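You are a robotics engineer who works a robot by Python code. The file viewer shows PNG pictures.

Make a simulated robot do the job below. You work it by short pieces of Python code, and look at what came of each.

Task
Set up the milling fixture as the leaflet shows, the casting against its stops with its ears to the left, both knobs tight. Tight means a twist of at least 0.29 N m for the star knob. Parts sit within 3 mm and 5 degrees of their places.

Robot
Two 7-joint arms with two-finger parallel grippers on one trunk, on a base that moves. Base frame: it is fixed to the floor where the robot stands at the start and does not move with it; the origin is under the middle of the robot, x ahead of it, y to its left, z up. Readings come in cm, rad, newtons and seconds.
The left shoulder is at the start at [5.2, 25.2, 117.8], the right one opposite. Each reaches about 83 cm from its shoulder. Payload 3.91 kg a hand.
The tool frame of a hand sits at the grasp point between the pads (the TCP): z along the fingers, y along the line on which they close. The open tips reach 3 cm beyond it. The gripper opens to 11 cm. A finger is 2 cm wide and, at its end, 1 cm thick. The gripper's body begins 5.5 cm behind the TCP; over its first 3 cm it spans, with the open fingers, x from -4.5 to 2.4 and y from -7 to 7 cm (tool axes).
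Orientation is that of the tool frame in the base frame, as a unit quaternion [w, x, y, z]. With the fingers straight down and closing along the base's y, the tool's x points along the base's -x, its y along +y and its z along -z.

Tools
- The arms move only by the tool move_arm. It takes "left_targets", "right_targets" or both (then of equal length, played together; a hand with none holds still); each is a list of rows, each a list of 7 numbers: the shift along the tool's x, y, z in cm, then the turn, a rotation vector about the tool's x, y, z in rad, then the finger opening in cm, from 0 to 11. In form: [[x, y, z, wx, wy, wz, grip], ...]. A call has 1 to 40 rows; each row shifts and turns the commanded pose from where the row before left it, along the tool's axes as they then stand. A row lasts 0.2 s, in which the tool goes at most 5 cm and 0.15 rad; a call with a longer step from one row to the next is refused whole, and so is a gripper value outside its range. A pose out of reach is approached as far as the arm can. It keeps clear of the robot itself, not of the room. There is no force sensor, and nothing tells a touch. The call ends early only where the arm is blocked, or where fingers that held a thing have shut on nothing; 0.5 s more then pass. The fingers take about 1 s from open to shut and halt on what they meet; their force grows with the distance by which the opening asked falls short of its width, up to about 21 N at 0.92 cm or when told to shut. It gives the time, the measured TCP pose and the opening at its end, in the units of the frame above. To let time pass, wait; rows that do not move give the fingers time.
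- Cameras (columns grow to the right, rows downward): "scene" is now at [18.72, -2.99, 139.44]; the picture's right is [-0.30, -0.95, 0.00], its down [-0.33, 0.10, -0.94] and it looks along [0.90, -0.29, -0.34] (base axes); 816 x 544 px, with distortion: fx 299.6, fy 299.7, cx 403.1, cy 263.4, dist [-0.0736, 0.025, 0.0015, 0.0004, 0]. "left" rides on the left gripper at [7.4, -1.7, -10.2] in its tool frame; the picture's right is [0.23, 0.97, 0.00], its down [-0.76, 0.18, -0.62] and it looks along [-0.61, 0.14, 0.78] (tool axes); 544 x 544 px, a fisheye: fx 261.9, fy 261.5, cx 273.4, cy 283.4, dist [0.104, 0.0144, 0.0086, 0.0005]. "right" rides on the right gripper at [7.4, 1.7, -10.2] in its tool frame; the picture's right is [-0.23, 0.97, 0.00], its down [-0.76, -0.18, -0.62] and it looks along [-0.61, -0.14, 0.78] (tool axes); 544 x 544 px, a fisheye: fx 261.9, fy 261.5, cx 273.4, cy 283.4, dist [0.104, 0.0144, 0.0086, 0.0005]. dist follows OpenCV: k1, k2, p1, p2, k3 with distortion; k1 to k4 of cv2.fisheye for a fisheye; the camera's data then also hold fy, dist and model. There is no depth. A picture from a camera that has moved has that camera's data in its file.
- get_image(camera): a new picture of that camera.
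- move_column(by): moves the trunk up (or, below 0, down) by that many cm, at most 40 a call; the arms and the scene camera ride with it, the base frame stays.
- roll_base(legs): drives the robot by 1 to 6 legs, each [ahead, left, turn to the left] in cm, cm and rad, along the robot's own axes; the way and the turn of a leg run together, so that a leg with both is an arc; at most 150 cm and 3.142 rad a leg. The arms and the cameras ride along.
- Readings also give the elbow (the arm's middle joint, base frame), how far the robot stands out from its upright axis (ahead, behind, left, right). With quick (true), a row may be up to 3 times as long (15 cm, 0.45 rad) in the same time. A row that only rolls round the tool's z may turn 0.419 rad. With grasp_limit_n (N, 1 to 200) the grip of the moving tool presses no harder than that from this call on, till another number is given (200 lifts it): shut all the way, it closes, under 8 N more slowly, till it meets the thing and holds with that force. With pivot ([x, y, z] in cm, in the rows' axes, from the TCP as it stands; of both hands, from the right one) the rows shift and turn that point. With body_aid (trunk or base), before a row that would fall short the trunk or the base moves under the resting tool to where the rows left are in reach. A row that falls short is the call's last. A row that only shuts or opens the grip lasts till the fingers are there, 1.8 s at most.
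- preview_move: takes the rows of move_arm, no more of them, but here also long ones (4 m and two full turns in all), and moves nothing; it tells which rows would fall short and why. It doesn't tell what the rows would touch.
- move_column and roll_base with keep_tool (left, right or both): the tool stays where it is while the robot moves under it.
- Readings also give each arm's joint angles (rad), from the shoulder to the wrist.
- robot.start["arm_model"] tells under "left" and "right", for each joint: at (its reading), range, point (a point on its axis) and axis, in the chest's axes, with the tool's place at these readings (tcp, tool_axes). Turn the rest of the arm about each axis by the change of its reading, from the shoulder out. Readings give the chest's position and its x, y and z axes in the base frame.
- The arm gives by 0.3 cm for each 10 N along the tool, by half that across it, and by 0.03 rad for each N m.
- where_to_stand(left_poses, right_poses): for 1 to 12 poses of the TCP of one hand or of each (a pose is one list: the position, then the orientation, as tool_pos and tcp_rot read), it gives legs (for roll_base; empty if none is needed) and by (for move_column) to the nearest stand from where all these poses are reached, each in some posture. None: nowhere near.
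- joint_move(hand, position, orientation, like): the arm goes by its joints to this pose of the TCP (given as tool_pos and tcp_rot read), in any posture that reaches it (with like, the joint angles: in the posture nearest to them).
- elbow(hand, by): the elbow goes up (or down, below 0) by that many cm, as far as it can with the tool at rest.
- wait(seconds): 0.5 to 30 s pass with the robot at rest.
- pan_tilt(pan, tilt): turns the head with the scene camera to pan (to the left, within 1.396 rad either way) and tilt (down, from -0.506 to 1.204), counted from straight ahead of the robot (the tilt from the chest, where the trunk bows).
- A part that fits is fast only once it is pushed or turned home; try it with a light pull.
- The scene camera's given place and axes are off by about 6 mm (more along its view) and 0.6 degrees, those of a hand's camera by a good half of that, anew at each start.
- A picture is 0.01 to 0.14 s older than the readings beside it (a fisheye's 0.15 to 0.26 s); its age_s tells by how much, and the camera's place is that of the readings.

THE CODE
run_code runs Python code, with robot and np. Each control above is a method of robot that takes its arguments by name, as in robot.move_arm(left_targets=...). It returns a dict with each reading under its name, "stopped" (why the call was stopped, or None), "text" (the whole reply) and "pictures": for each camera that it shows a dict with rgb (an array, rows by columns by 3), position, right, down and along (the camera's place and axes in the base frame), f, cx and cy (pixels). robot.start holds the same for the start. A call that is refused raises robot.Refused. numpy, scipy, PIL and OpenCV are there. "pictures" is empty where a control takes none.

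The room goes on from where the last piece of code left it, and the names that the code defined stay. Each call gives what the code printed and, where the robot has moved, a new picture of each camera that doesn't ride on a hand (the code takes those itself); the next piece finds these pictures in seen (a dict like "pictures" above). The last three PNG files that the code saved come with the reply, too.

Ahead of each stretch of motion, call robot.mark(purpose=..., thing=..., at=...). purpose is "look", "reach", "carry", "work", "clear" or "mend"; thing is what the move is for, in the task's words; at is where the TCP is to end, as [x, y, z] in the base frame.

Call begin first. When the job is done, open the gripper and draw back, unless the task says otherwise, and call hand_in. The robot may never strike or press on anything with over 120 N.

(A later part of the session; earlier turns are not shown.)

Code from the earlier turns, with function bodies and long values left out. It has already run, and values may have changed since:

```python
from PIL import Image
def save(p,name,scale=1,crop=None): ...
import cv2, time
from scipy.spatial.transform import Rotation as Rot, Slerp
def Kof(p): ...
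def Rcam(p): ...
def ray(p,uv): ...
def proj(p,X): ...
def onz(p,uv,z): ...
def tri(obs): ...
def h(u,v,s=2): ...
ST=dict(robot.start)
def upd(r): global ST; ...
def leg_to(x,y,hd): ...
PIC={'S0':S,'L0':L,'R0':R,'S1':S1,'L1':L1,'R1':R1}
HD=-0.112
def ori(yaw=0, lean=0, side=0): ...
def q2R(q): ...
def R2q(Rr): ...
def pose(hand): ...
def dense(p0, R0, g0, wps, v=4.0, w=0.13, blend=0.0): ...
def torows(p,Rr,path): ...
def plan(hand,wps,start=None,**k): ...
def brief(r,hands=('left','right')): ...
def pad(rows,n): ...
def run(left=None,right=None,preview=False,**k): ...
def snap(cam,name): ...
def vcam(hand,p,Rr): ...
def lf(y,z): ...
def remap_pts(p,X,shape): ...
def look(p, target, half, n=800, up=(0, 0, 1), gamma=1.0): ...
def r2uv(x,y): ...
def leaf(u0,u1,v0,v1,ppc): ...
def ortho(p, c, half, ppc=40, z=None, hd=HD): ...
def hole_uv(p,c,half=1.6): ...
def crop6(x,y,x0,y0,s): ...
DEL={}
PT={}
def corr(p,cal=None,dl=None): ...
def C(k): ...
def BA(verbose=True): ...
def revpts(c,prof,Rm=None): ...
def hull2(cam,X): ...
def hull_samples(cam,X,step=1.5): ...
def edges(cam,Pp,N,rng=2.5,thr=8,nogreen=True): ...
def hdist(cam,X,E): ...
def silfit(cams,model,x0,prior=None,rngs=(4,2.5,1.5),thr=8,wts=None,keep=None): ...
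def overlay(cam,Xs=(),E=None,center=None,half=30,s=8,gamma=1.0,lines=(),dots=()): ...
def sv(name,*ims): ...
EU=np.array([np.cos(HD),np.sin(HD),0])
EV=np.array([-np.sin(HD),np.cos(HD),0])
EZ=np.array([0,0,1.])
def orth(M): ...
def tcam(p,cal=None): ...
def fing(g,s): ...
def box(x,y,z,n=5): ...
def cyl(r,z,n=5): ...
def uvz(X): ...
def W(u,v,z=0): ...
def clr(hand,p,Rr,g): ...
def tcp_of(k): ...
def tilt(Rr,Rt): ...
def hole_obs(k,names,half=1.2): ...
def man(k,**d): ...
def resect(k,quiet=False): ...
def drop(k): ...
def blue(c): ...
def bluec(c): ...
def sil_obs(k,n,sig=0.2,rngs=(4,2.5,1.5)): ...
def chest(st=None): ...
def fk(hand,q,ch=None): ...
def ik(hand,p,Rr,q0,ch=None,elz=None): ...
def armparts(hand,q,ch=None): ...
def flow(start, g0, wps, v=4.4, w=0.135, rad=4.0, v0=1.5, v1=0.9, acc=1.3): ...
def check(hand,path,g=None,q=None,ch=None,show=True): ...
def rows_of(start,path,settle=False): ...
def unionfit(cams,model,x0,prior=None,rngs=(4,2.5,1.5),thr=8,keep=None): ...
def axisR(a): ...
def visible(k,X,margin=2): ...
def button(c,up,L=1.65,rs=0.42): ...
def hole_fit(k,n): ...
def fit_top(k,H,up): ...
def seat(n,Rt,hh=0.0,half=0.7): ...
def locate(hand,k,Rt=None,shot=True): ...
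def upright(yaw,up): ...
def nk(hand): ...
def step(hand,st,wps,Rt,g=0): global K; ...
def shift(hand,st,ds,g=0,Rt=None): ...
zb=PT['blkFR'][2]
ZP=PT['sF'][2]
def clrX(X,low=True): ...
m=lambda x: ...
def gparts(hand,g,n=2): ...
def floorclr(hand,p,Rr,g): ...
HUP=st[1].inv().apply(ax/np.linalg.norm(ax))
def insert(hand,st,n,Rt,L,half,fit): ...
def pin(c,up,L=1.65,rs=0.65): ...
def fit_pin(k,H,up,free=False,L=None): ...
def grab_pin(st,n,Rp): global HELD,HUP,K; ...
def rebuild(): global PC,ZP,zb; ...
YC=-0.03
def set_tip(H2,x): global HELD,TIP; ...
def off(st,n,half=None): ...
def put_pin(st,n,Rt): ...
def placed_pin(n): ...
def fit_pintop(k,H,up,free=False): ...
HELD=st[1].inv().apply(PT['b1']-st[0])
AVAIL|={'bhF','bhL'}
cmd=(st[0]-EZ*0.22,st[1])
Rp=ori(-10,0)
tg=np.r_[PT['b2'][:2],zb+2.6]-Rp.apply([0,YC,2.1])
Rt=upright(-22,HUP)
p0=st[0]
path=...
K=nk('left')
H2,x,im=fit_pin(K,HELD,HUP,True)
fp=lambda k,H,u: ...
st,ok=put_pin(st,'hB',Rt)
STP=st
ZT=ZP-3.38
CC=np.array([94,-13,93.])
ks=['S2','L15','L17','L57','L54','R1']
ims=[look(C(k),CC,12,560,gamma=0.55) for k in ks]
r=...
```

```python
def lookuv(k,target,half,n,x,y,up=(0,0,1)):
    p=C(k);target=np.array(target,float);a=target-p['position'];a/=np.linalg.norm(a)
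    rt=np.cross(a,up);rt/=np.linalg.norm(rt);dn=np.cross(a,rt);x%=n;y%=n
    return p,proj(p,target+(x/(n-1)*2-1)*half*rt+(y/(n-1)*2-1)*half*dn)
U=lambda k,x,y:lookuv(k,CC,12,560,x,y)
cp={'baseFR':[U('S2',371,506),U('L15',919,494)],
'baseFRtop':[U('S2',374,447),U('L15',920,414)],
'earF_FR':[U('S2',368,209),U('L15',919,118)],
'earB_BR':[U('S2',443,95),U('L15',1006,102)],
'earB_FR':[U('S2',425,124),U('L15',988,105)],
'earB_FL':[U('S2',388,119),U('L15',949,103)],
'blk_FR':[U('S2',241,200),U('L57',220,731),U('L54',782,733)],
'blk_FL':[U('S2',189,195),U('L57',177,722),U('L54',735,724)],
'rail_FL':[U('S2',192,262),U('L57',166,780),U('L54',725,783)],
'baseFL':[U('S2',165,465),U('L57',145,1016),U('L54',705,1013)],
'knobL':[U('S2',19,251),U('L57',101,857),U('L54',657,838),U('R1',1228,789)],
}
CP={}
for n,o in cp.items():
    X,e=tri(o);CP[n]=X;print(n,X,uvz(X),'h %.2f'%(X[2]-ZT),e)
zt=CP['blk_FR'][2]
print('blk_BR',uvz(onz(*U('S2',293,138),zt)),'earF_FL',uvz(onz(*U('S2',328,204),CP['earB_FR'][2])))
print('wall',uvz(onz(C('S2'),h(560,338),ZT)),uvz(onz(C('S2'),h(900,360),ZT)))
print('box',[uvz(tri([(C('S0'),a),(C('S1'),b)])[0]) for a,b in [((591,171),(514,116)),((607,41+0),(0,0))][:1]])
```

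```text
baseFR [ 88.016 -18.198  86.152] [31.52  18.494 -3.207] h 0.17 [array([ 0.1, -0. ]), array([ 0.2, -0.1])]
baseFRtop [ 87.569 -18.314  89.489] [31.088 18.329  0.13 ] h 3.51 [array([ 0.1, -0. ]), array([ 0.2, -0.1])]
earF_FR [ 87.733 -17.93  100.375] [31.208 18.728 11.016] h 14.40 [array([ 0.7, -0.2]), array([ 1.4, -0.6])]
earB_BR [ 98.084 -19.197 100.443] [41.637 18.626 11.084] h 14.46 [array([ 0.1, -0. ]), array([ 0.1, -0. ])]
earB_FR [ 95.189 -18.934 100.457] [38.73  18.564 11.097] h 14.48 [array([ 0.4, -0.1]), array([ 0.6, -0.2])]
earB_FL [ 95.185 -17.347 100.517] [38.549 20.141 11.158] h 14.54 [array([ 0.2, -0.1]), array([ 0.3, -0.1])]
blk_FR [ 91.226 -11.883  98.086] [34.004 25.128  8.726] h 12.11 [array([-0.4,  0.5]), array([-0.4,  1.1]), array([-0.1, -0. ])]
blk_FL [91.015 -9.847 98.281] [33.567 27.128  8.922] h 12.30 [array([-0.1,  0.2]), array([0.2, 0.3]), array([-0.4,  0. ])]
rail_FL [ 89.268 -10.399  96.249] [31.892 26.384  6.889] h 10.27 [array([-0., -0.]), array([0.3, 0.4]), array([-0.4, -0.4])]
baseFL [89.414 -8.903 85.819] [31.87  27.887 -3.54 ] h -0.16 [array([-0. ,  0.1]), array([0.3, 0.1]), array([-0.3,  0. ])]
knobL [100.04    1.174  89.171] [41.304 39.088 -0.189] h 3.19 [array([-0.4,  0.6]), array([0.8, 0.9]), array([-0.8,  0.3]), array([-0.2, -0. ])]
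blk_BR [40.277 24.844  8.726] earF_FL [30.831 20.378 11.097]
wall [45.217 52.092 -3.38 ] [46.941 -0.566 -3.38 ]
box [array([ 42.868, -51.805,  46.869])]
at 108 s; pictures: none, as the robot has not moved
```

```python
st=STP;cmd=(st[0]-EZ*0.2,st[1])
robot.mark(purpose='clear',thing='stop pin',at=st[0].tolist())
run(left=rows_of(cmd,[(st[0],st[1],3.4)])+[[0,0,0,0,0,0,3.4]])
lp=flow(st,3.4,[(st[0]+EZ*7+EU*.5,st[1],3.6),(W(10,6,19),ori(-15),7),(W(14,20,21),ori(-3),10.8)],v=4.2)
check('left',lp)
sr=tcp_of('R2')
BC=(PT['barL']+PT['barR'])/2;print(uvz(BC),uvz(PT['barL']),uvz(PT['barR']))
rp=flow(sr,11,[(BC+EZ*15+EU*7,ori(50,18),8),(BC+EZ*10,ori(90),5.5)],v=4.2)
check('right',rp)
lrows,rrows=rows_of(st,lp),rows_of(sr,rp)
r=run(lrows,rrows,preview=True)
```

```text
t=109.0 stopped=None
 left pos [61.5, -35.65, 94.21] q [0.001, 0.247, 0.969, 0.002] gap 3.41 j [2.096, -0.014, -1.963, 1.126, -1.271, 1.283, -2.466]
 !! left joints allow a turn about the tool's z of: [0.524, -4.712]
n 11 hand [ 0.7  1.2  4.4  7.2  8.5  9.3  9.3 10.2 11.4 12.4 12.8] 
 arm [ 4.   6.1  8.8 11.1 13.3 15.3 16.8 18.5 20.  21.  21.4] 
 ikerr 0.00 q [ 2.33   0.368 -1.928  1.045 -1.167  1.562 -2.585] elbow [ 45.869   3.468 128.441]
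[ -2.061 -33.056  -0.178] [ -2.022 -23.538  -0.177] [ -2.1   -42.574  -0.178]
n 15 hand [26.3 25.4 24.3 22.8 21.2 19.7 18.8 18.5 18.7 18.9 18.6 18.4 18.4 18.2 18.1] 
 arm [28.9 28.9 28.9 28.8 28.7 28.4 27.8 27.  26.2 25.2 24.2 23.1 22.1 21.5 21.3] 
 ikerr 0.00 q [-0.484  2.202  0.665  1.921  1.855 -1.162 -0.826] elbow [ 24.171 -80.212 129.612]
15 rows: every row is in reach
at 109 s; pictures: scene
```

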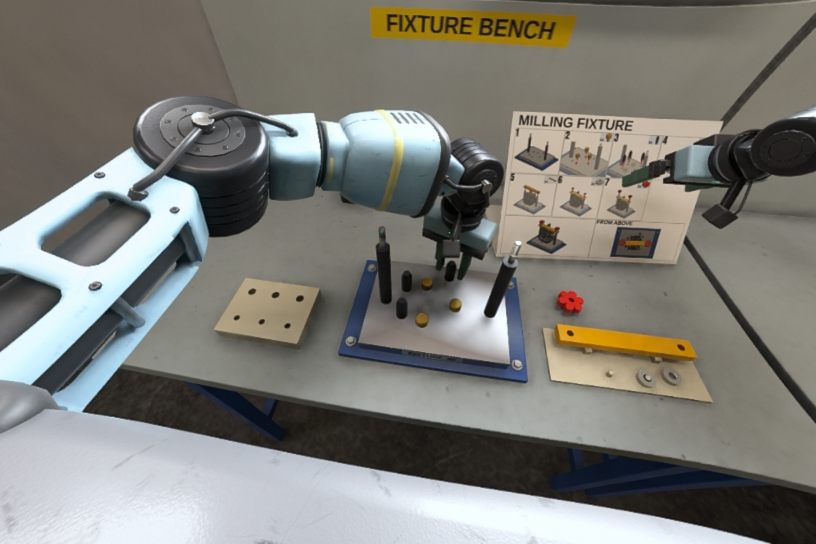

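```python
robot.mark(purpose='reach',thing='casting',at=W(36.7,23,8).tolist())
r=run(lrows,rrows+[[0,0,0,0,0,0,5.5]])
KR=nk('right');snap('right',KR);save(PIC[KR],'r.png',2)
KS=nk('scene');snap('scene',KS);DEL[KS]=DEL['S38'];print(KR,KS)
def chest_at(u,v,hdeg,dz=0):
    b=W(u,v,0);hh=HD+np.radians(hdeg)+0.004;Rz=Rot.from_euler('z',hh)
    return np.r_[b[:2],118.5+dz]+Rz.apply([2.8,0,0]),(Rz*Rot.from_euler('y',0.391)).as_matrix()
ql=np.array(ST['left_joint angles']);qr=np.array(ST['right_joint angles'])
for u,v,hd in [(-36,8,-25),(-35,10,-20),(-33,10,-15),(-36,14,-25),(-30,10,0)]:
    ch=chest_at(u,v,hd);print('stand',u,v,hd)
    for nme,hand,p,Rr,q0 in [('cast','left',W(36.7,23,8),ori(0),ql),('castup','left',W(36.7,23,17),ori(0),ql),('knob','left',W(41.3,39.1,1.2)-EU*0.7,ori(0,15),ql),('place','left',W(0,0,13),ori(180),ql+[0,0,0,1,0,0,3.9]),
        ('studL','left',W(0,9.5,21),ori(90),ql+[0.3,0,0,1,0,0,2.5]),('bar','right',BC+EZ*2,ori(90),qr),('barpl','right',W(0,0,17),ori(90),qr),('wash','right',W(-8,-41,0),ori(90),qr),('washL','right',W(0,9.5,19),ori(90),qr),('studR','right',W(0,-9.5,21),ori(90),qr)]:
        q,e=ik(hand,p,Rr,q0,ch);print('  %7s'%nme,q,'%.2f'%e,uvz(fk(hand,q,ch)[2][3]))
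```

```text
t=113.2 stopped=None
 left pos [70.79, -14.41, 110.72] q [-0.001, 0.083, 0.997, -0.001] gap 10.6 j [2.321, 0.372, -1.923, 1.037, -1.169, 1.567, -2.595]
 right pos [48.75, -65.64, 99.02] q [0.001, -0.667, 0.745, 0.0] gap 5.47 j [-0.494, 2.203, 0.661, 1.925, 1.848, -1.154, -0.82]
 !! left joints allow a turn about the tool's z of: [0.349, -5.76]
 !! right joints allow a turn about the tool's z of: [4.014, -2.094]
R58 S59
stand -36 8 -25
     cast [ 2.182  0.797 -2.062  1.062 -1.27   1.362 -2.513] 0.00 [10.55  38.452 32.494]
   castup [ 2.325  0.782 -2.036  1.026 -1.248  1.534 -2.53 ] 0.00 [ 9.895 38.304 36.184]
     knob [ 2.074  1.064 -2.097  1.045 -1.404  0.99  -2.742] 0.00 [ 7.219 46.476 28.95 ]
    place [ 2.378  0.463 -1.883  2.14  -1.312  1.279  2.013] 0.00 [10.07  28.05  40.083]
    studL [ 2.689  0.759 -1.926  2.324 -1.073  1.363  0.279] 0.00 [ 5.848 39.409 44.945]
      bar [-0.779  2.512  0.778  1.82   1.794 -0.98  -1.012] 0.00 [-25.564 -44.288  37.384]
    barpl [-0.995  2.546  1.571  2.209  1.71  -1.122 -0.38 ] 13.57 [-23.041 -43.573  33.746]
     wash [-0.733  2.276  0.659  1.864  1.718 -0.963 -1.184] 0.00 [-32.716 -47.863  36.172]
    washL [-0.962  2.546  1.571  2.284  1.718 -0.932 -0.294] 20.20 [-23.216 -43.493  34.691]
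    studR [-0.872  2.546  1.571  2.072  1.853 -1.341 -0.52 ] 7.64 [-23.84  -43.205  37.244]
stand -35 10 -20
     cast [ 2.14   0.614 -2.03   0.963 -1.243  1.37  -2.515] 0.00 [10.494 38.465 32.182]
   castup [ 2.276  0.598 -2.005  0.923 -1.213  1.532 -2.536] 0.00 [ 9.834 38.197 36.15 ]
     knob [ 2.05   0.906 -2.078  1.015 -1.4    0.994 -2.698] 0.00 [ 7.523 47.603 28.911]
    place [ 2.358  0.297 -1.852  2.021 -1.287  1.273  1.972] 0.00 [ 8.926 28.396 40.218]
    studL [ 2.641  0.586 -1.879  2.227 -1.062  1.324  0.263] 0.00 [ 5.324 39.296 46.087]
      bar [-0.705  2.333  0.688  1.915  1.736 -0.982 -1.006] 0.00 [-25.461 -44.38   37.467]
    barpl [-0.97   2.546  1.571  2.193  1.749 -1.246 -0.315] 9.56 [-17.73  -40.199  34.46 ]
     wash [-0.629  2.081  0.555  1.929  1.654 -0.998 -1.207] 0.00 [-33.325 -47.422  35.439]
    washL [-0.934  2.546  1.571  2.262  1.761 -1.033 -0.237] 16.23 [-17.955 -40.119  35.492]
    studR [-0.858  2.546  1.571  2.051  1.88  -1.487 -0.454] 3.50 [-18.54  -39.908  37.625]
stand -33 10 -15
     cast [ 2.129  0.505 -2.013  0.95  -1.237  1.37  -2.505] 0.00 [10.656 38.741 32.168]
   castup [ 2.261  0.49  -1.984  0.91  -1.199  1.527 -2.527] 0.00 [ 9.972 38.437 36.25 ]
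     knob [ 2.042  0.805 -2.066  1.026 -1.409  0.995 -2.671] 0.00 [ 7.745 48.249 28.966]
    place [ 2.352  0.185 -1.821  1.987 -1.276  1.267  1.966] 0.00 [ 8.753 28.41  40.355]
    studL [ 2.623  0.478 -1.833  2.202 -1.048  1.301  0.259] 0.00 [ 5.192 39.179 46.74 ]
      bar [-0.596  2.144  0.582  2.066  1.632 -1.011 -0.932] 0.00 [-24.829 -46.216  36.986]
    barpl [-0.944  2.546  1.571  2.229  1.784 -1.327 -0.195] 6.77 [-11.582 -38.461  35.198]
     wash [-0.475  1.803  0.464  2.058  1.51  -1.135 -1.182] 0.00 [-34.837 -48.753  32.135]
    washL [-0.904  2.546  1.571  2.28   1.8   -1.1   -0.138] 13.60 [-11.87  -38.385  36.339]
    studR [-0.833  2.546  1.57   2.103  1.916 -1.58  -0.318] 0.36 [-12.484 -38.223  38.31 ]
stand -36 14 -25
     cast [ 2.154  0.664 -2.043  0.993 -1.246  1.365 -2.451] 0.00 [11.56  40.092 32.346]
   castup [ 2.291  0.649 -2.019  0.954 -1.218  1.529 -2.471] 0.00 [10.877 39.906 36.249]
     knob [ 2.083  0.981 -2.106  1.099 -1.445  0.992 -2.593] 0.00 [ 8.552 50.085 29.353]
    place [ 2.355  0.29  -1.87   1.947 -1.274  1.276  1.987] 0.00 [ 9.366 28.29  40.094]
    studL [ 2.637  0.565 -1.898  2.176 -1.063  1.322  0.313] 0.00 [ 6.795 38.984 46.144]
      bar [-0.788  2.429  0.761  1.708  1.831 -1.01  -1.205] 0.00 [-27.783 -39.787  36.504]
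    barpl [-0.983  2.546  1.571  2.143  1.736 -1.252 -0.451] 9.67 [-23.103 -37.545  34.099]
     wash [-0.754  2.219  0.664  1.706  1.784 -0.997 -1.4  ] 0.00 [-34.267 -42.539  35.142]
    washL [-0.942  2.546  1.571  2.235  1.755 -1.047 -0.352] 15.96 [-23.338 -37.436  35.27 ]
    studR [-0.881  2.546  1.571  1.976  1.85  -1.483 -0.614] 4.19 [-23.761 -37.241  36.967]
stand -30 10 0
     cast [ 2.035  0.037 -1.953  0.529 -1.204  1.447 -2.691] 0.00 [ 7.912 33.805 29.712]
   castup [ 2.157 -0.001 -1.924  0.435 -1.17   1.604 -2.738] 0.00 [ 7.41 32.5  33.82]
     knob [ 1.961  0.383 -1.995  0.736 -1.337  1.042 -2.803] 0.00 [ 6.399 45.26  27.134]
    place [ 2.337 -0.091 -1.748  1.84  -1.253  1.279  1.847] 0.00 [ 5.357 29.36  39.929]
    studL [ 2.569  0.215 -1.728  2.066 -1.041  1.295  0.153] 0.00 [ 2.031 39.524 46.9  ]
      bar [-0.675  1.344  0.849  2.353  1.332 -1.488 -0.962] 0.00 [-28.803 -48.126  24.084]
    barpl [-0.887  2.546  1.57   2.354  1.857 -1.504  0.183] 0.39 [  2.795 -31.268  36.81 ]
     wash [-0.92   1.062  1.076  2.274  1.301 -1.452 -1.325] 0.00 [-38.203 -45.582  23.436]
    washL [-0.84   2.546  1.571  2.322  1.883 -1.275  0.154] 7.27 [  2.367 -31.269  38.117]
    studR [-0.132  2.364  0.89   2.418  2.171 -1.205 -0.295] 0.00 [-10.88  -36.814  49.4  ]
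at 113 s; pictures: scene, r.png
```

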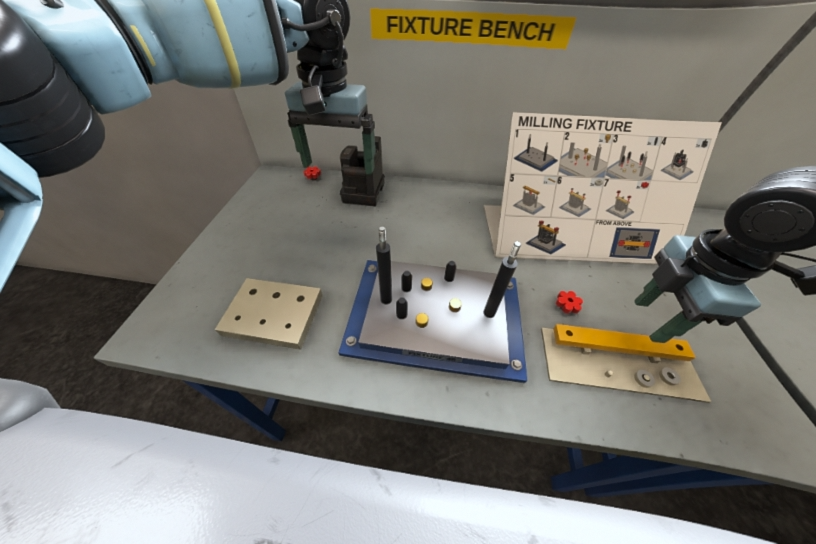

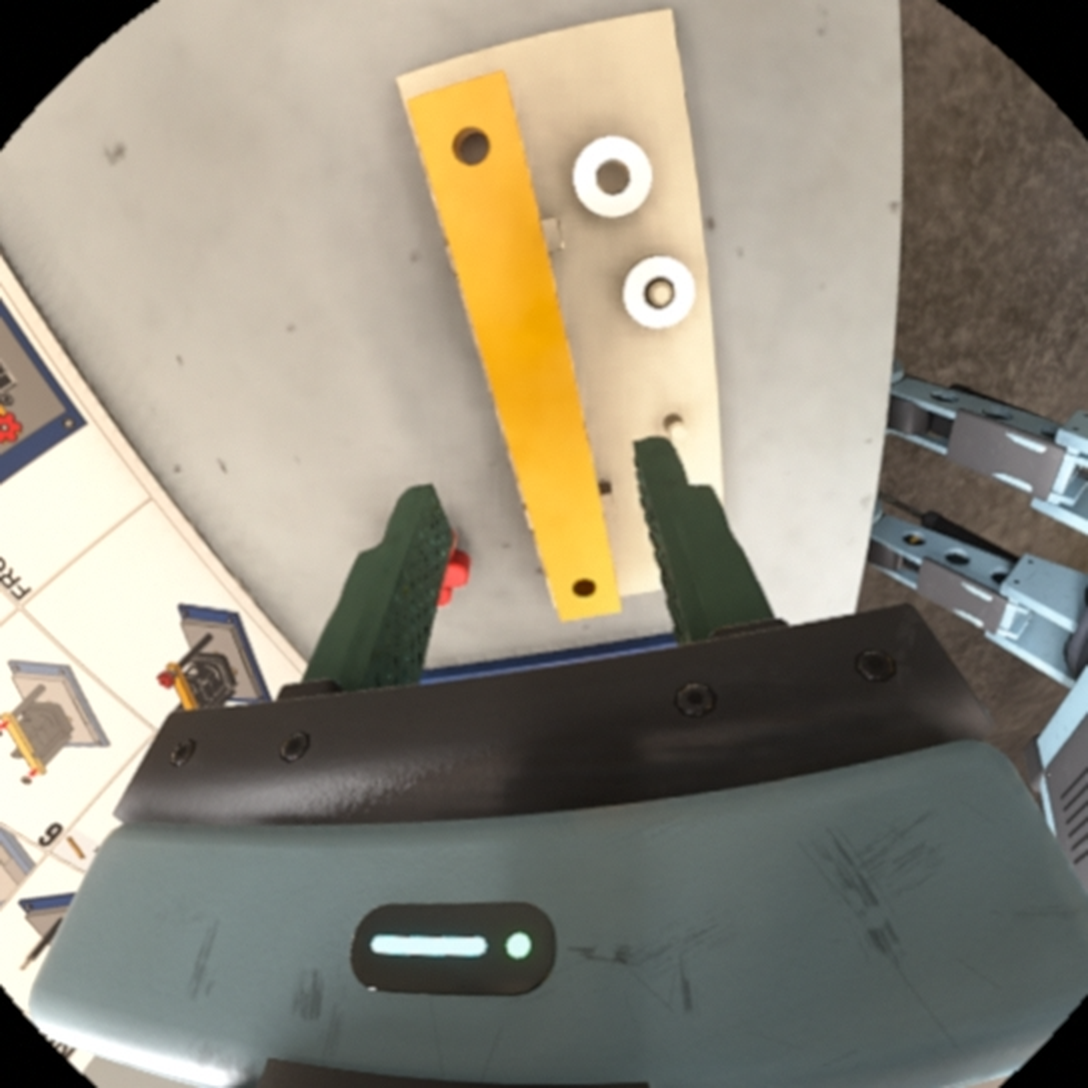

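```python
b=W(-35,10,0)
r=upd(robot.roll_base(legs=[leg_to(b[0],b[1],HD+np.radians(-20))],keep_tool='both'));brief(r);print(r['robot x, y, heading'],r['left_elbow'],r['right_elbow'],r['chest position'])
r=upd(robot.pan_tilt(pan=0.55,tilt=0.9));print(r['head pan, tilt'])
K=nk('left');st=locate('left',K,ori(-3));KS=nk('scene');snap('scene',KS);print(K,KS)
save(PIC[K],'l.png',2);save(PIC[KS],'s.png',2)
```

```text
t=117.3 stopped=None
 left pos [70.66, -13.95, 110.7] q [-0.001, 0.082, 0.997, -0.002] gap 10.6 j [2.595, 0.927, -1.995, 1.991, -1.192, 1.513, -1.88]
 right pos [48.64, -64.96, 98.87] q [0.0, -0.668, 0.744, -0.001] gap 5.47 j [-0.539, 2.29, 0.73, 1.95, 1.855, -1.136, -1.056]
[20.34, -18.77, -0.454] [63.7, 16.64, 130.1] [21.46, -73.48, 130.04] [23.22, -19.91, 118.63]
[0.552, 0.901]
L60 del [-0.063  0.002  0.006] [0.697 1.351 1.608] res {'bhB': 0.14, 'bhL': 0.16, 'gsB': 0.17}
 tcp [ 70.619 -13.96  110.466] uvz [13.758 20.761 21.107] tilt [-3.879  3.723 -0.607]
L60 S61
at 119 s; pictures: scene, l.png, s.png
```

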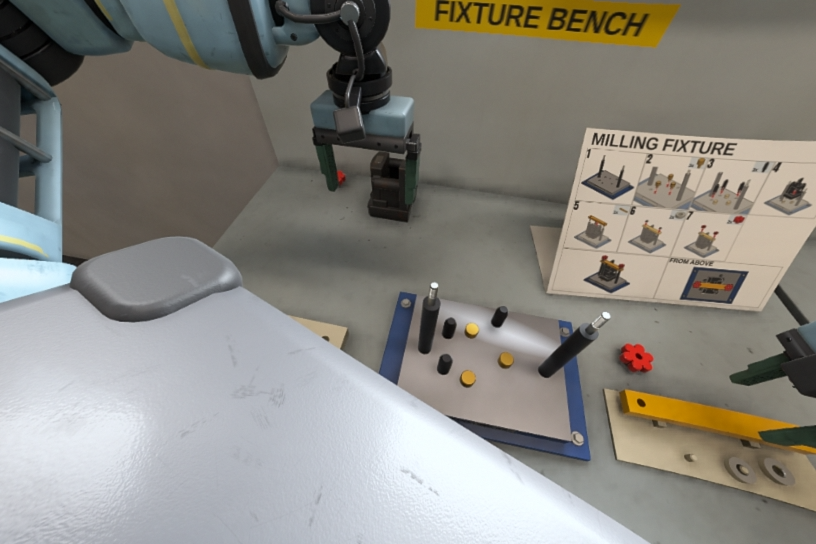

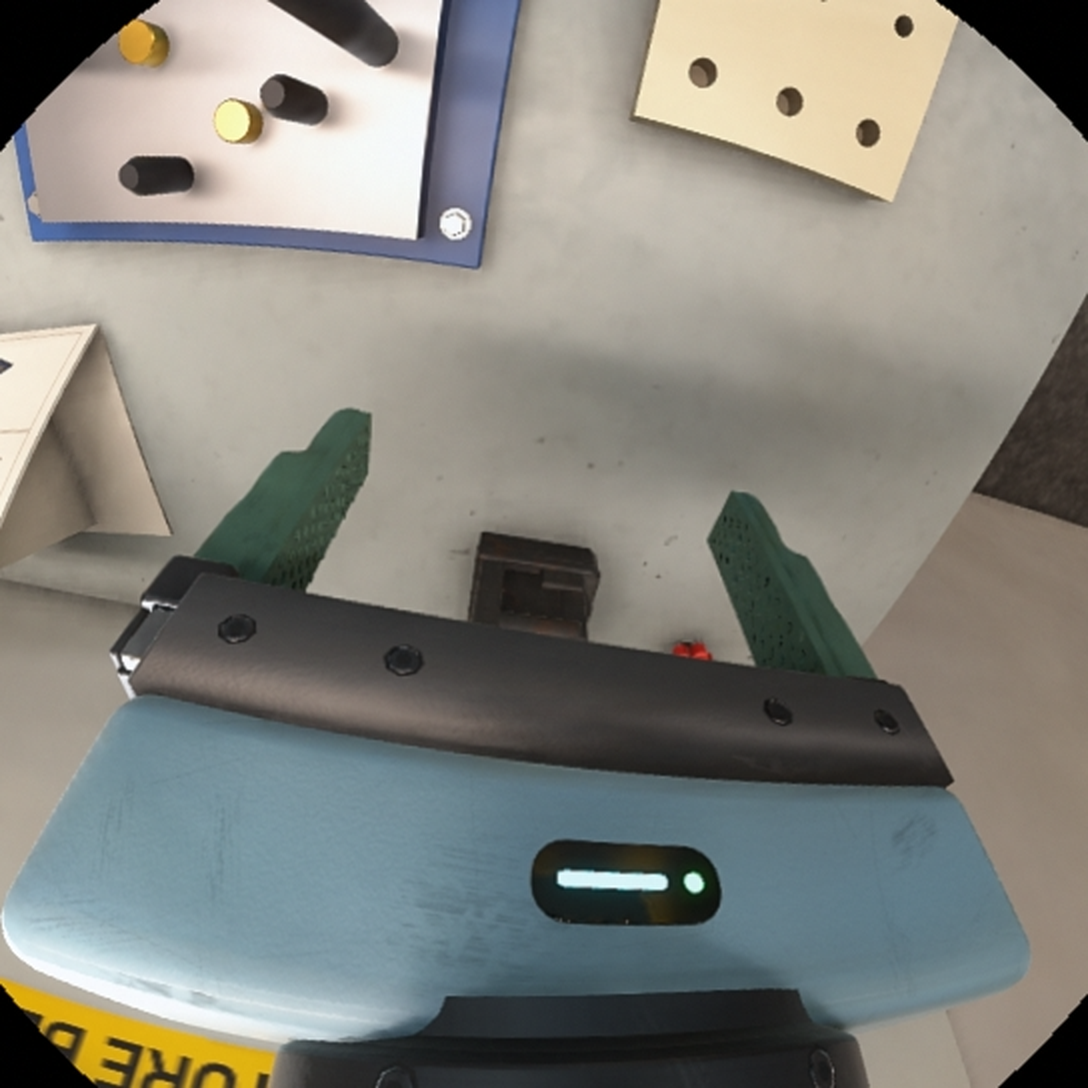

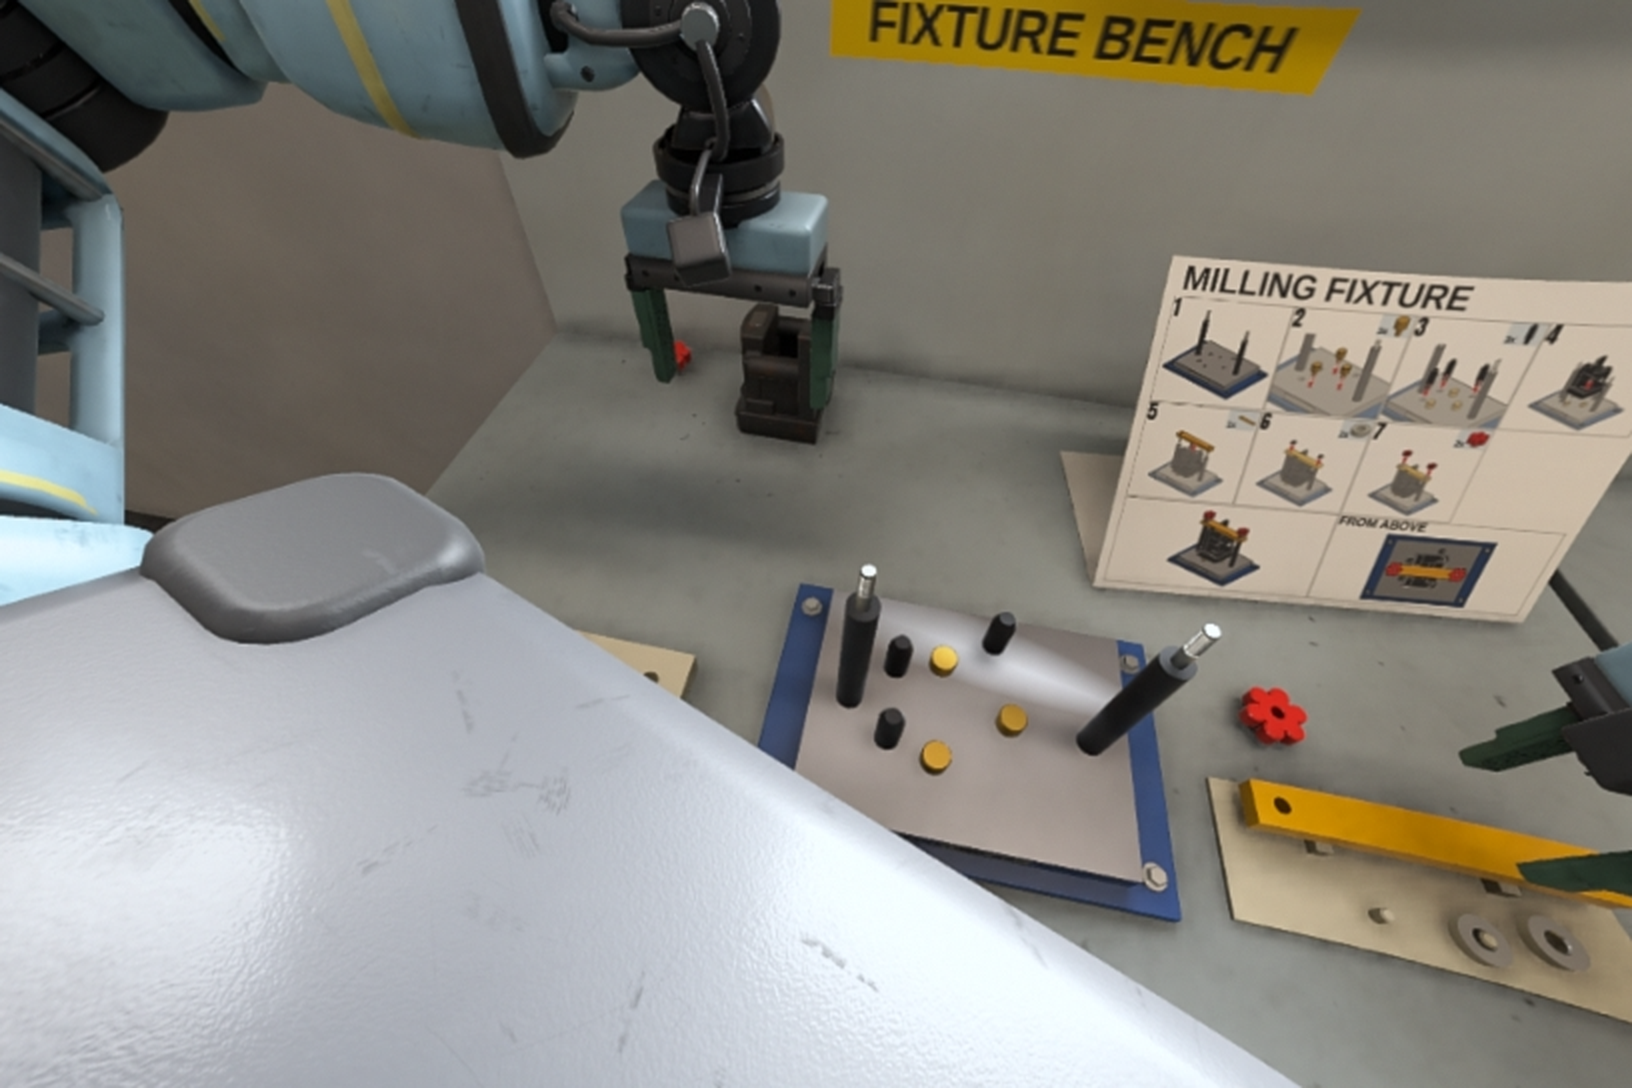

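```python
Rp=ori(0)
path=flow(st,10.8,[(W(32,23,19.5),Rp,11),(W(36.5,23.3,16.3),Rp,11)],v=4.2)
check('left',path)
r=run(left=rows_of(st,path,True))
K=nk('left');st=locate('left',K,Rp);KS=nk('scene');snap('scene',KS);print(K,KS)
im=PIC[K]['rgb'];Image.fromarray((255*(im/255.)**0.6).astype(np.uint8)).crop((140,130,460,370)).resize((1440,1080),Image.BICUBIC).save('l.png')
sv('a.png',look(C(KS),CC+EZ*3,14,800,gamma=0.55))
```

```text
n 9 hand [14.1 16.4 19.5 21.8 24.3 26.9 28.6 29.6 30. ] 
 arm [24.5 25.7 27.4 27.1 26.7 26.  25.1 24.3 24. ] 
 ikerr 0.00 q [ 2.259  0.584 -2.01   0.909 -1.209  1.516 -2.54 ] elbow [ 68.422   4.004 125.268]
t=120.8 stopped=None
 left pos [93.65, -13.9, 105.68] q [0.001, 0.057, 0.998, -0.002] gap 10.88 j [2.248, 0.585, -1.986, 0.901, -1.227, 1.522, -2.545]
 !! left joints allow a turn about the tool's z of: [0.349, -5.585]
 tcp [ 93.629 -14.013 105.706] uvz [36.63  23.28  16.346] tilt [-3.498 -1.122 -2.226]
L62 S63
at 121 s; pictures: scene, l.png, a.png
```

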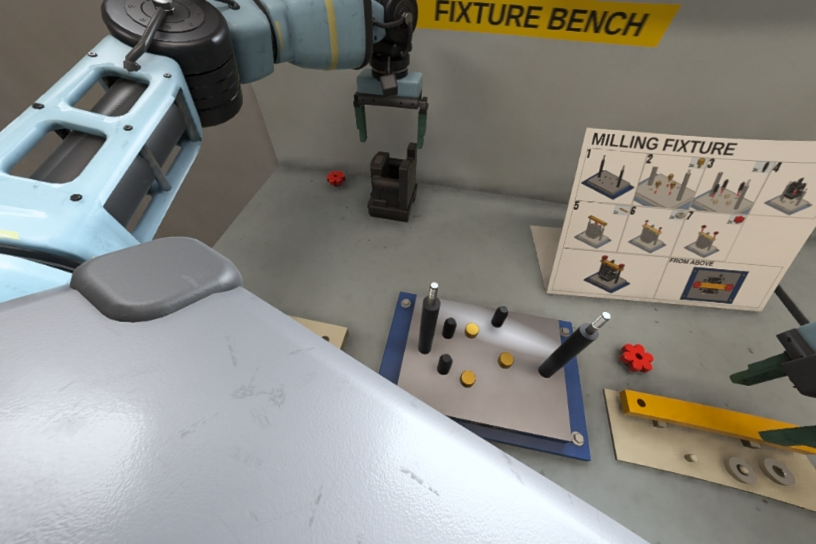

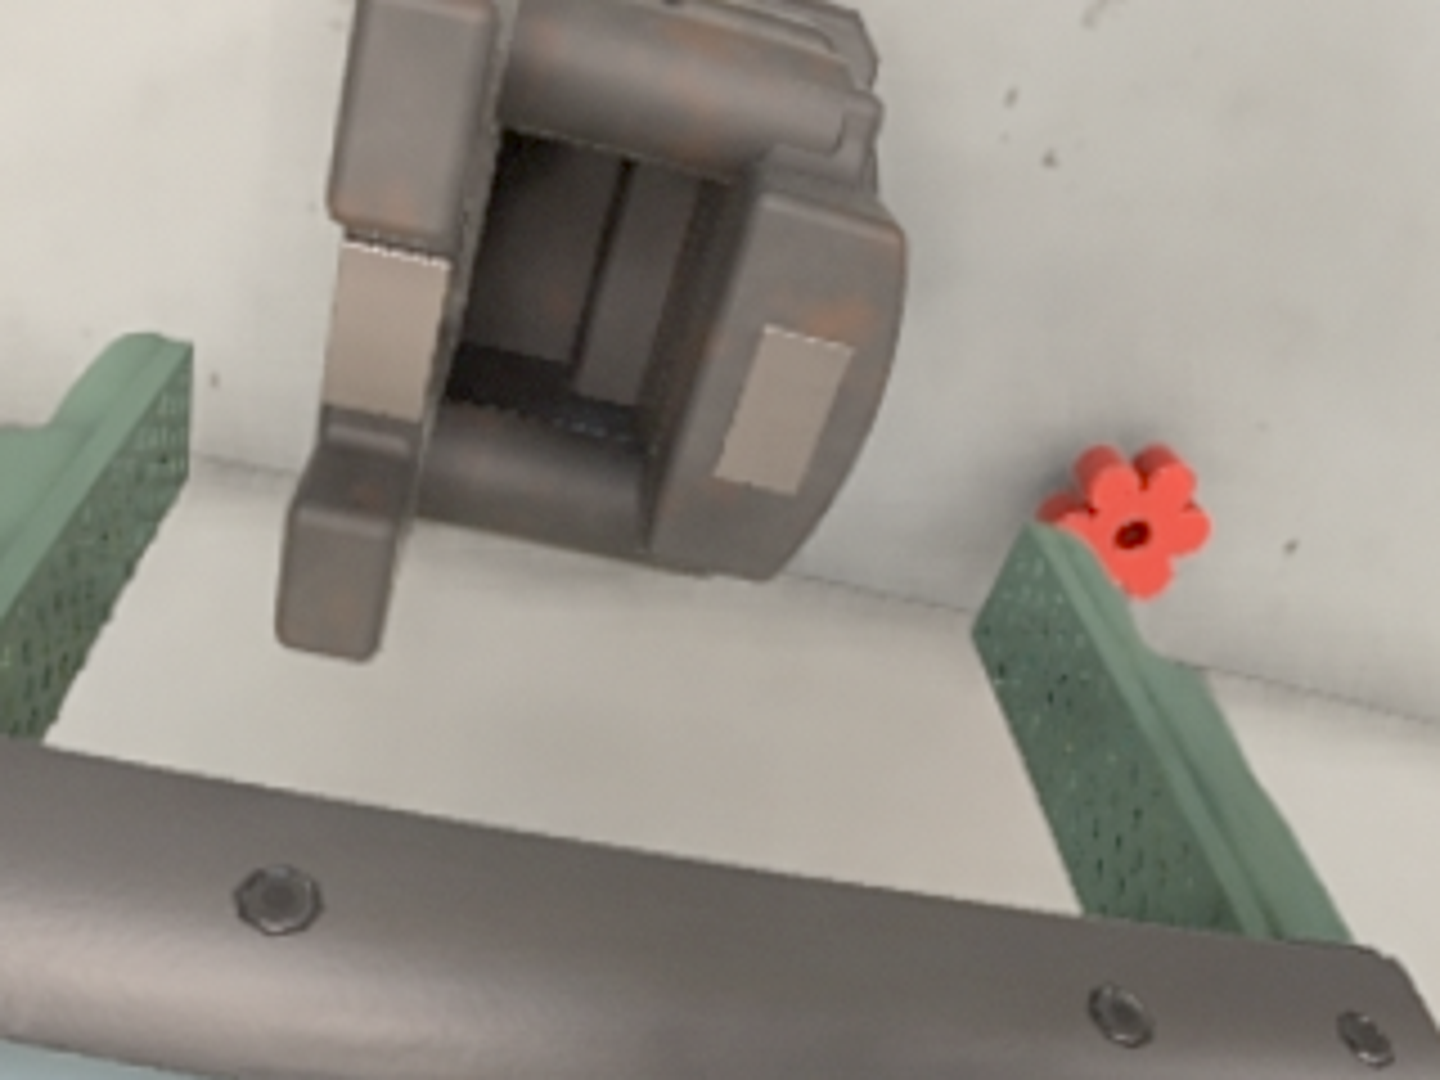

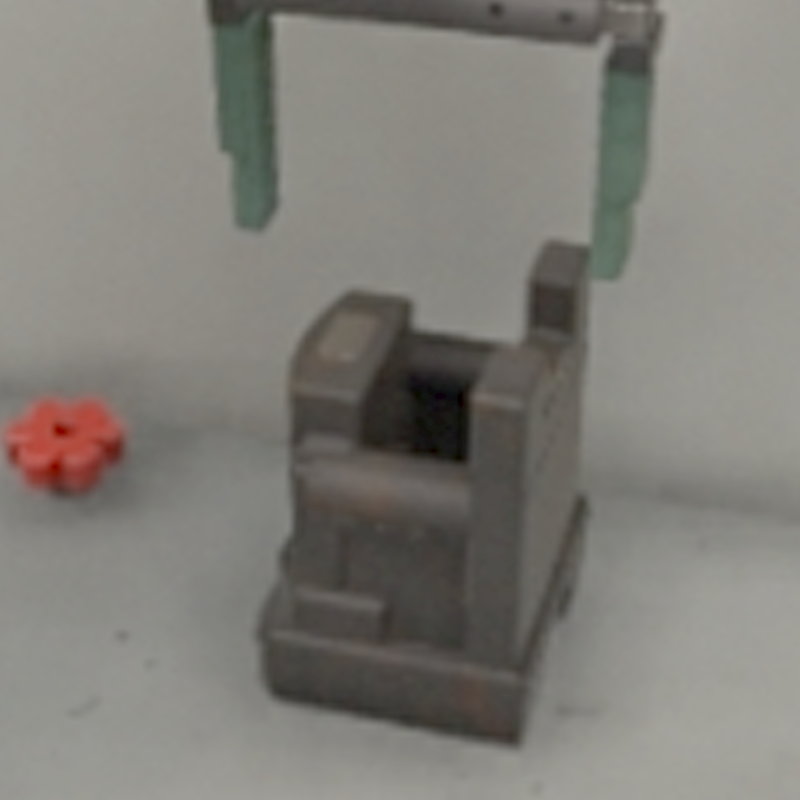

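```python
def gridview(c,u,v,z,half,ppc=50,gamma=0.6,step=1):
    im,X=ortho(c,W(u,v,z),half,ppc);im=np.ascontiguousarray((255*(im/255.)**gamma).astype(np.uint8))
    hu,hv=(half,half) if np.isscalar(half) else half
    o=im.copy()
    for uu in np.arange(np.ceil(u-hu),u+hu,step):
        y=int(round((u+hu-uu)*ppc));cv2.line(o,(0,y),(im.shape[1],y),(0,255,255),1);cv2.putText(im,'%g'%uu,(2,y-2),0,0.45,(255,0,0),1);cv2.putText(o,'%g'%uu,(2,y-2),0,0.45,(255,0,0),1)
    for vv in np.arange(np.ceil(v-hv),v+hv,step):
        x=int(round((v+hv-vv)*ppc));cv2.line(o,(x,0),(x,im.shape[0]),(0,255,255),1);cv2.putText(im,'%g'%vv,(x+2,12),0,0.45,(255,0,0),1);cv2.putText(o,'%g'%vv,(x+2,12),0,0.45,(255,0,0),1)
    return (0.7*im+0.3*o).astype(np.uint8)
for n in ['gsF','gsR','gsB','bhF','bhL','bhB']: sil_obs('S63',n,0.3)
man('S63',leafTL=(1174,256),leafBL=(1094,585),leafBR=(1523,623),blkBR=(695,655),trayFL=(1233,917));resect('S63');DEL['S61']=DEL['S63']
V=lambda x,y:(C('L62'),crop6(x,y,140,130,4.5));U3=lambda x,y:lookuv('S63',CC+EZ*3,14,800,x,y)
for n,o in {'padFL':[V(853,346),U3(314,357)],'padFR':[V(765,325),U3(349,362)],'padBR':[V(714,476),U3(382,315)],'earB_BR':[V(276,645),U3(588,247),U('L15',1006,102)],'earB_FL':[V(398,518),U3(531,279),U('L15',949,103)],
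  'blk_FL':[V(905,232),U3(292,387),U('L57',177,722)],'knob':[V(1132,534),U3(64,431),U('L57',101,857),U('L54',657,838)]}.items():
    X,e=tri(o);print(n,uvz(X),'h %.2f'%(X[2]-ZT),e)
sv('a.png',gridview(C('L62'),36.5,23,9.15,7),gridview(C('L62'),36.5,23,11.1,7))
sv('b.png',gridview(C('L62'),36.5,23,0.1,7),gridview(C('L62'),36.5,23,6.5,7))
```

```text
S63 del [-0.026 -0.001  0.046] [-1.032 -0.198  1.586] res {'gsF': 0.08, 'gsR': 0.03, 'gsB': 0.14, 'bhF': 0.1, 'bhL': 0.27, 'bhB': 0.17, 'leafTL': 0.24, 'leafBL': 0.31, 'leafBR': 0.6, 'blkBR': 0.65, 'trayFL': 0.53}
padFL [35.469 27.004  8.844] h 12.22 [array([-0.4, -0.1]), array([-0.1, -0. ])]
padFR [35.48  25.63   8.832] h 12.21 [array([1.3, 0.2]), array([0.4, 0.1])]
padBR [38.185 25.372  9.185] h 12.56 [array([-0.8, -0.1]), array([-0.3, -0. ])]
earB_BR [41.925 18.727 11.002] h 14.38 [array([ 0.6, -1.1]), array([ 0.3, -0.7]), array([ 0. , -0.5])]
earB_FL [39.041 20.313 11.049] h 14.43 [array([-1.5, -0.7]), array([-0.3, -0.5]), array([ 0.1, -0.6])]
blk_FL [33.457 27.118  8.885] h 12.27 [array([-0.9,  0.2]), array([-0. , -0.1]), array([ 0.5, -0.3])]
knob [41.789 39.72  -0.557] h 2.82 [array([-0.3, -0.1]), array([ 0.2, -0.6]), array([ 0.9, -0.2]), array([-0.6, -0.6])]
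at 121 s; pictures: a.png, b.png
```

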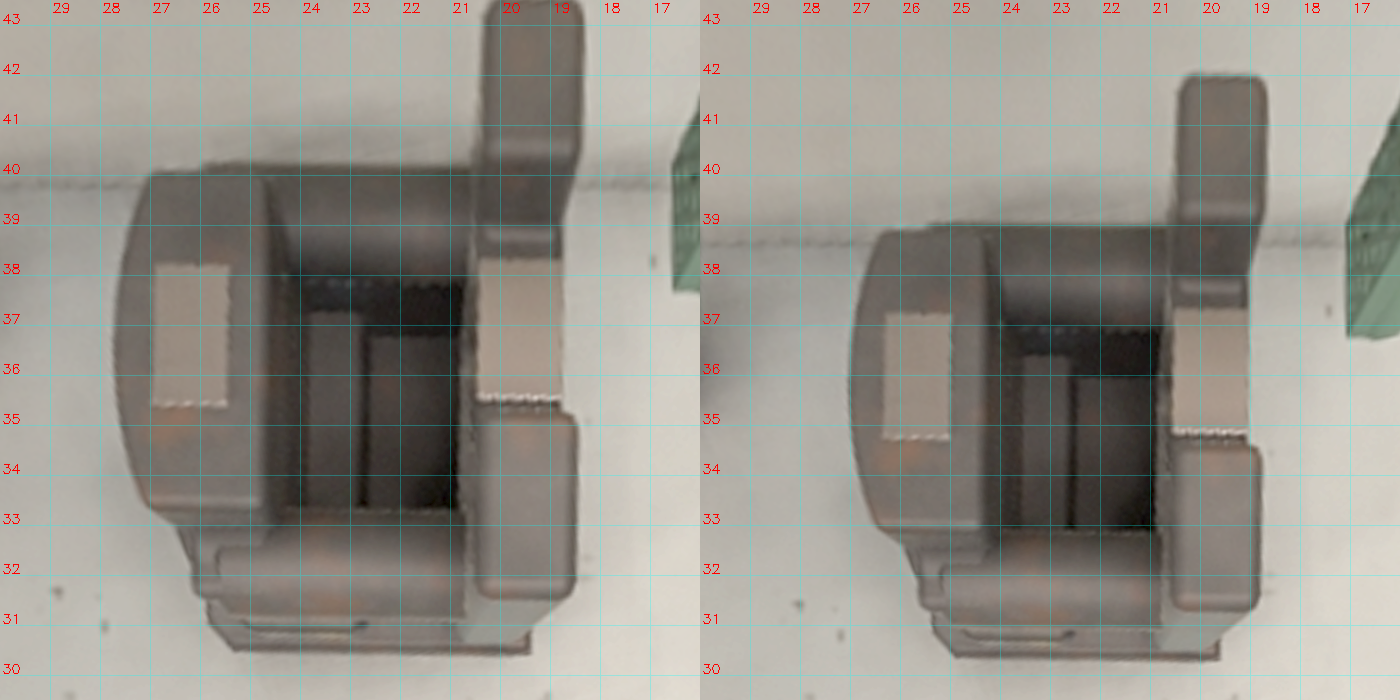

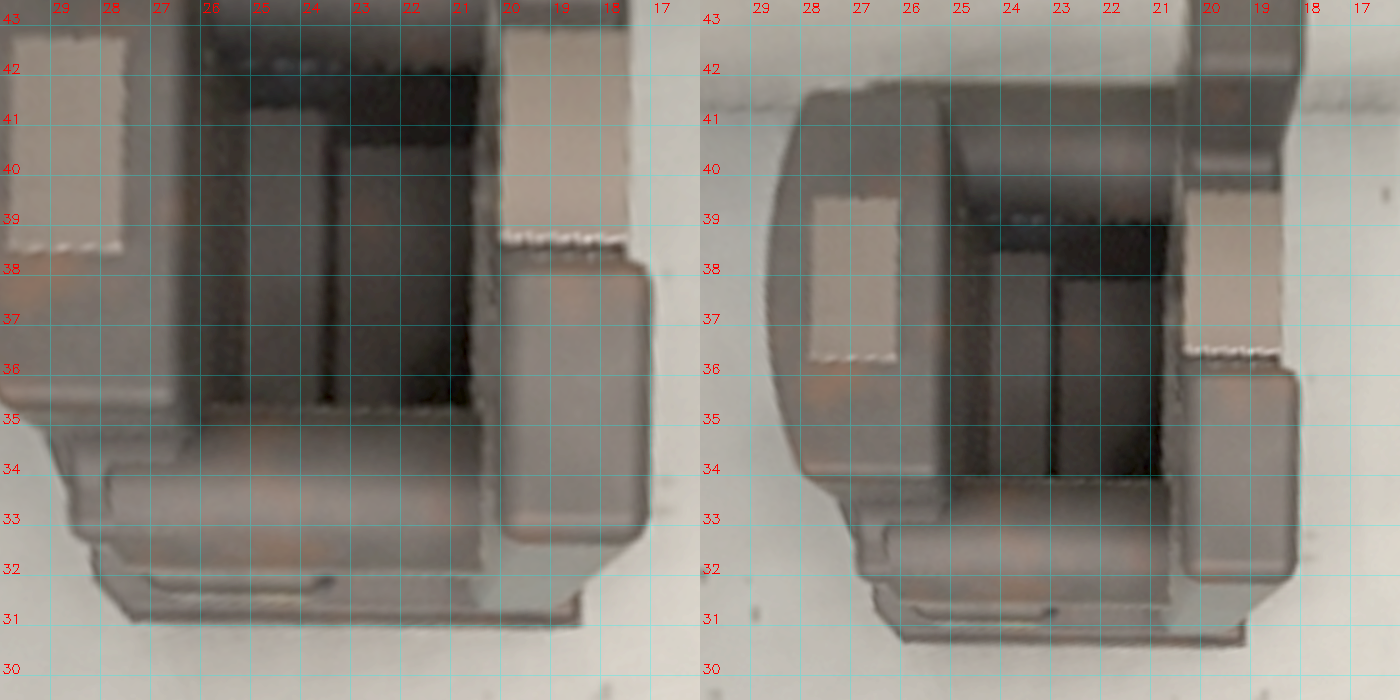

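```python
Rp=ori(-0.65);tg=W(36.68,23.23,7.6)-Rp.apply([0,YC,0])
robot.mark(purpose='reach',thing='casting',at=tg.tolist())
path=flow(st,11,[(tg,Rp,11)],v=2.2,v0=1.2,v1=0.8)
r=run(left=rows_of(st,path)+[[0,0,0,0,0,0,11],[0,0,0,0,0,0,0]])
K=nk('left');st=locate('left',K,Rp);KS=nk('scene');snap('scene',KS);DEL[KS]=DEL['S63'];print(K,KS)
def gsave(k,name,crop=(0,0,544,544),s=2,g=0.6):
    im=Image.fromarray((255*(PIC[k]['rgb']/255.)**g).astype(np.uint8)).crop(crop);im.resize((int(im.width*s),int(im.height*s)),Image.BICUBIC).save(name)
gsave(K,'l.png')
sv('a.png',gridview(C(K),36.5,23,9.4,7),gridview(C(K),36.5,23,0.1,7))
```

```text
t=123.5 stopped=None
 left pos [93.6, -14.02, 96.91] q [0.002, 0.063, 0.998, 0.0] gap 9.09 j [2.124, 0.597, -2.028, 0.941, -1.241, 1.36, -2.536]
 !! left joints allow a turn about the tool's z of: [0.349, -5.585]
 tcp [ 93.612 -14.061  96.87 ] uvz [36.618 23.231  7.51 ] tilt [-1.239 -1.414 -2.905]
L64 S65
at 124 s; pictures: scene, l.png, a.png
```

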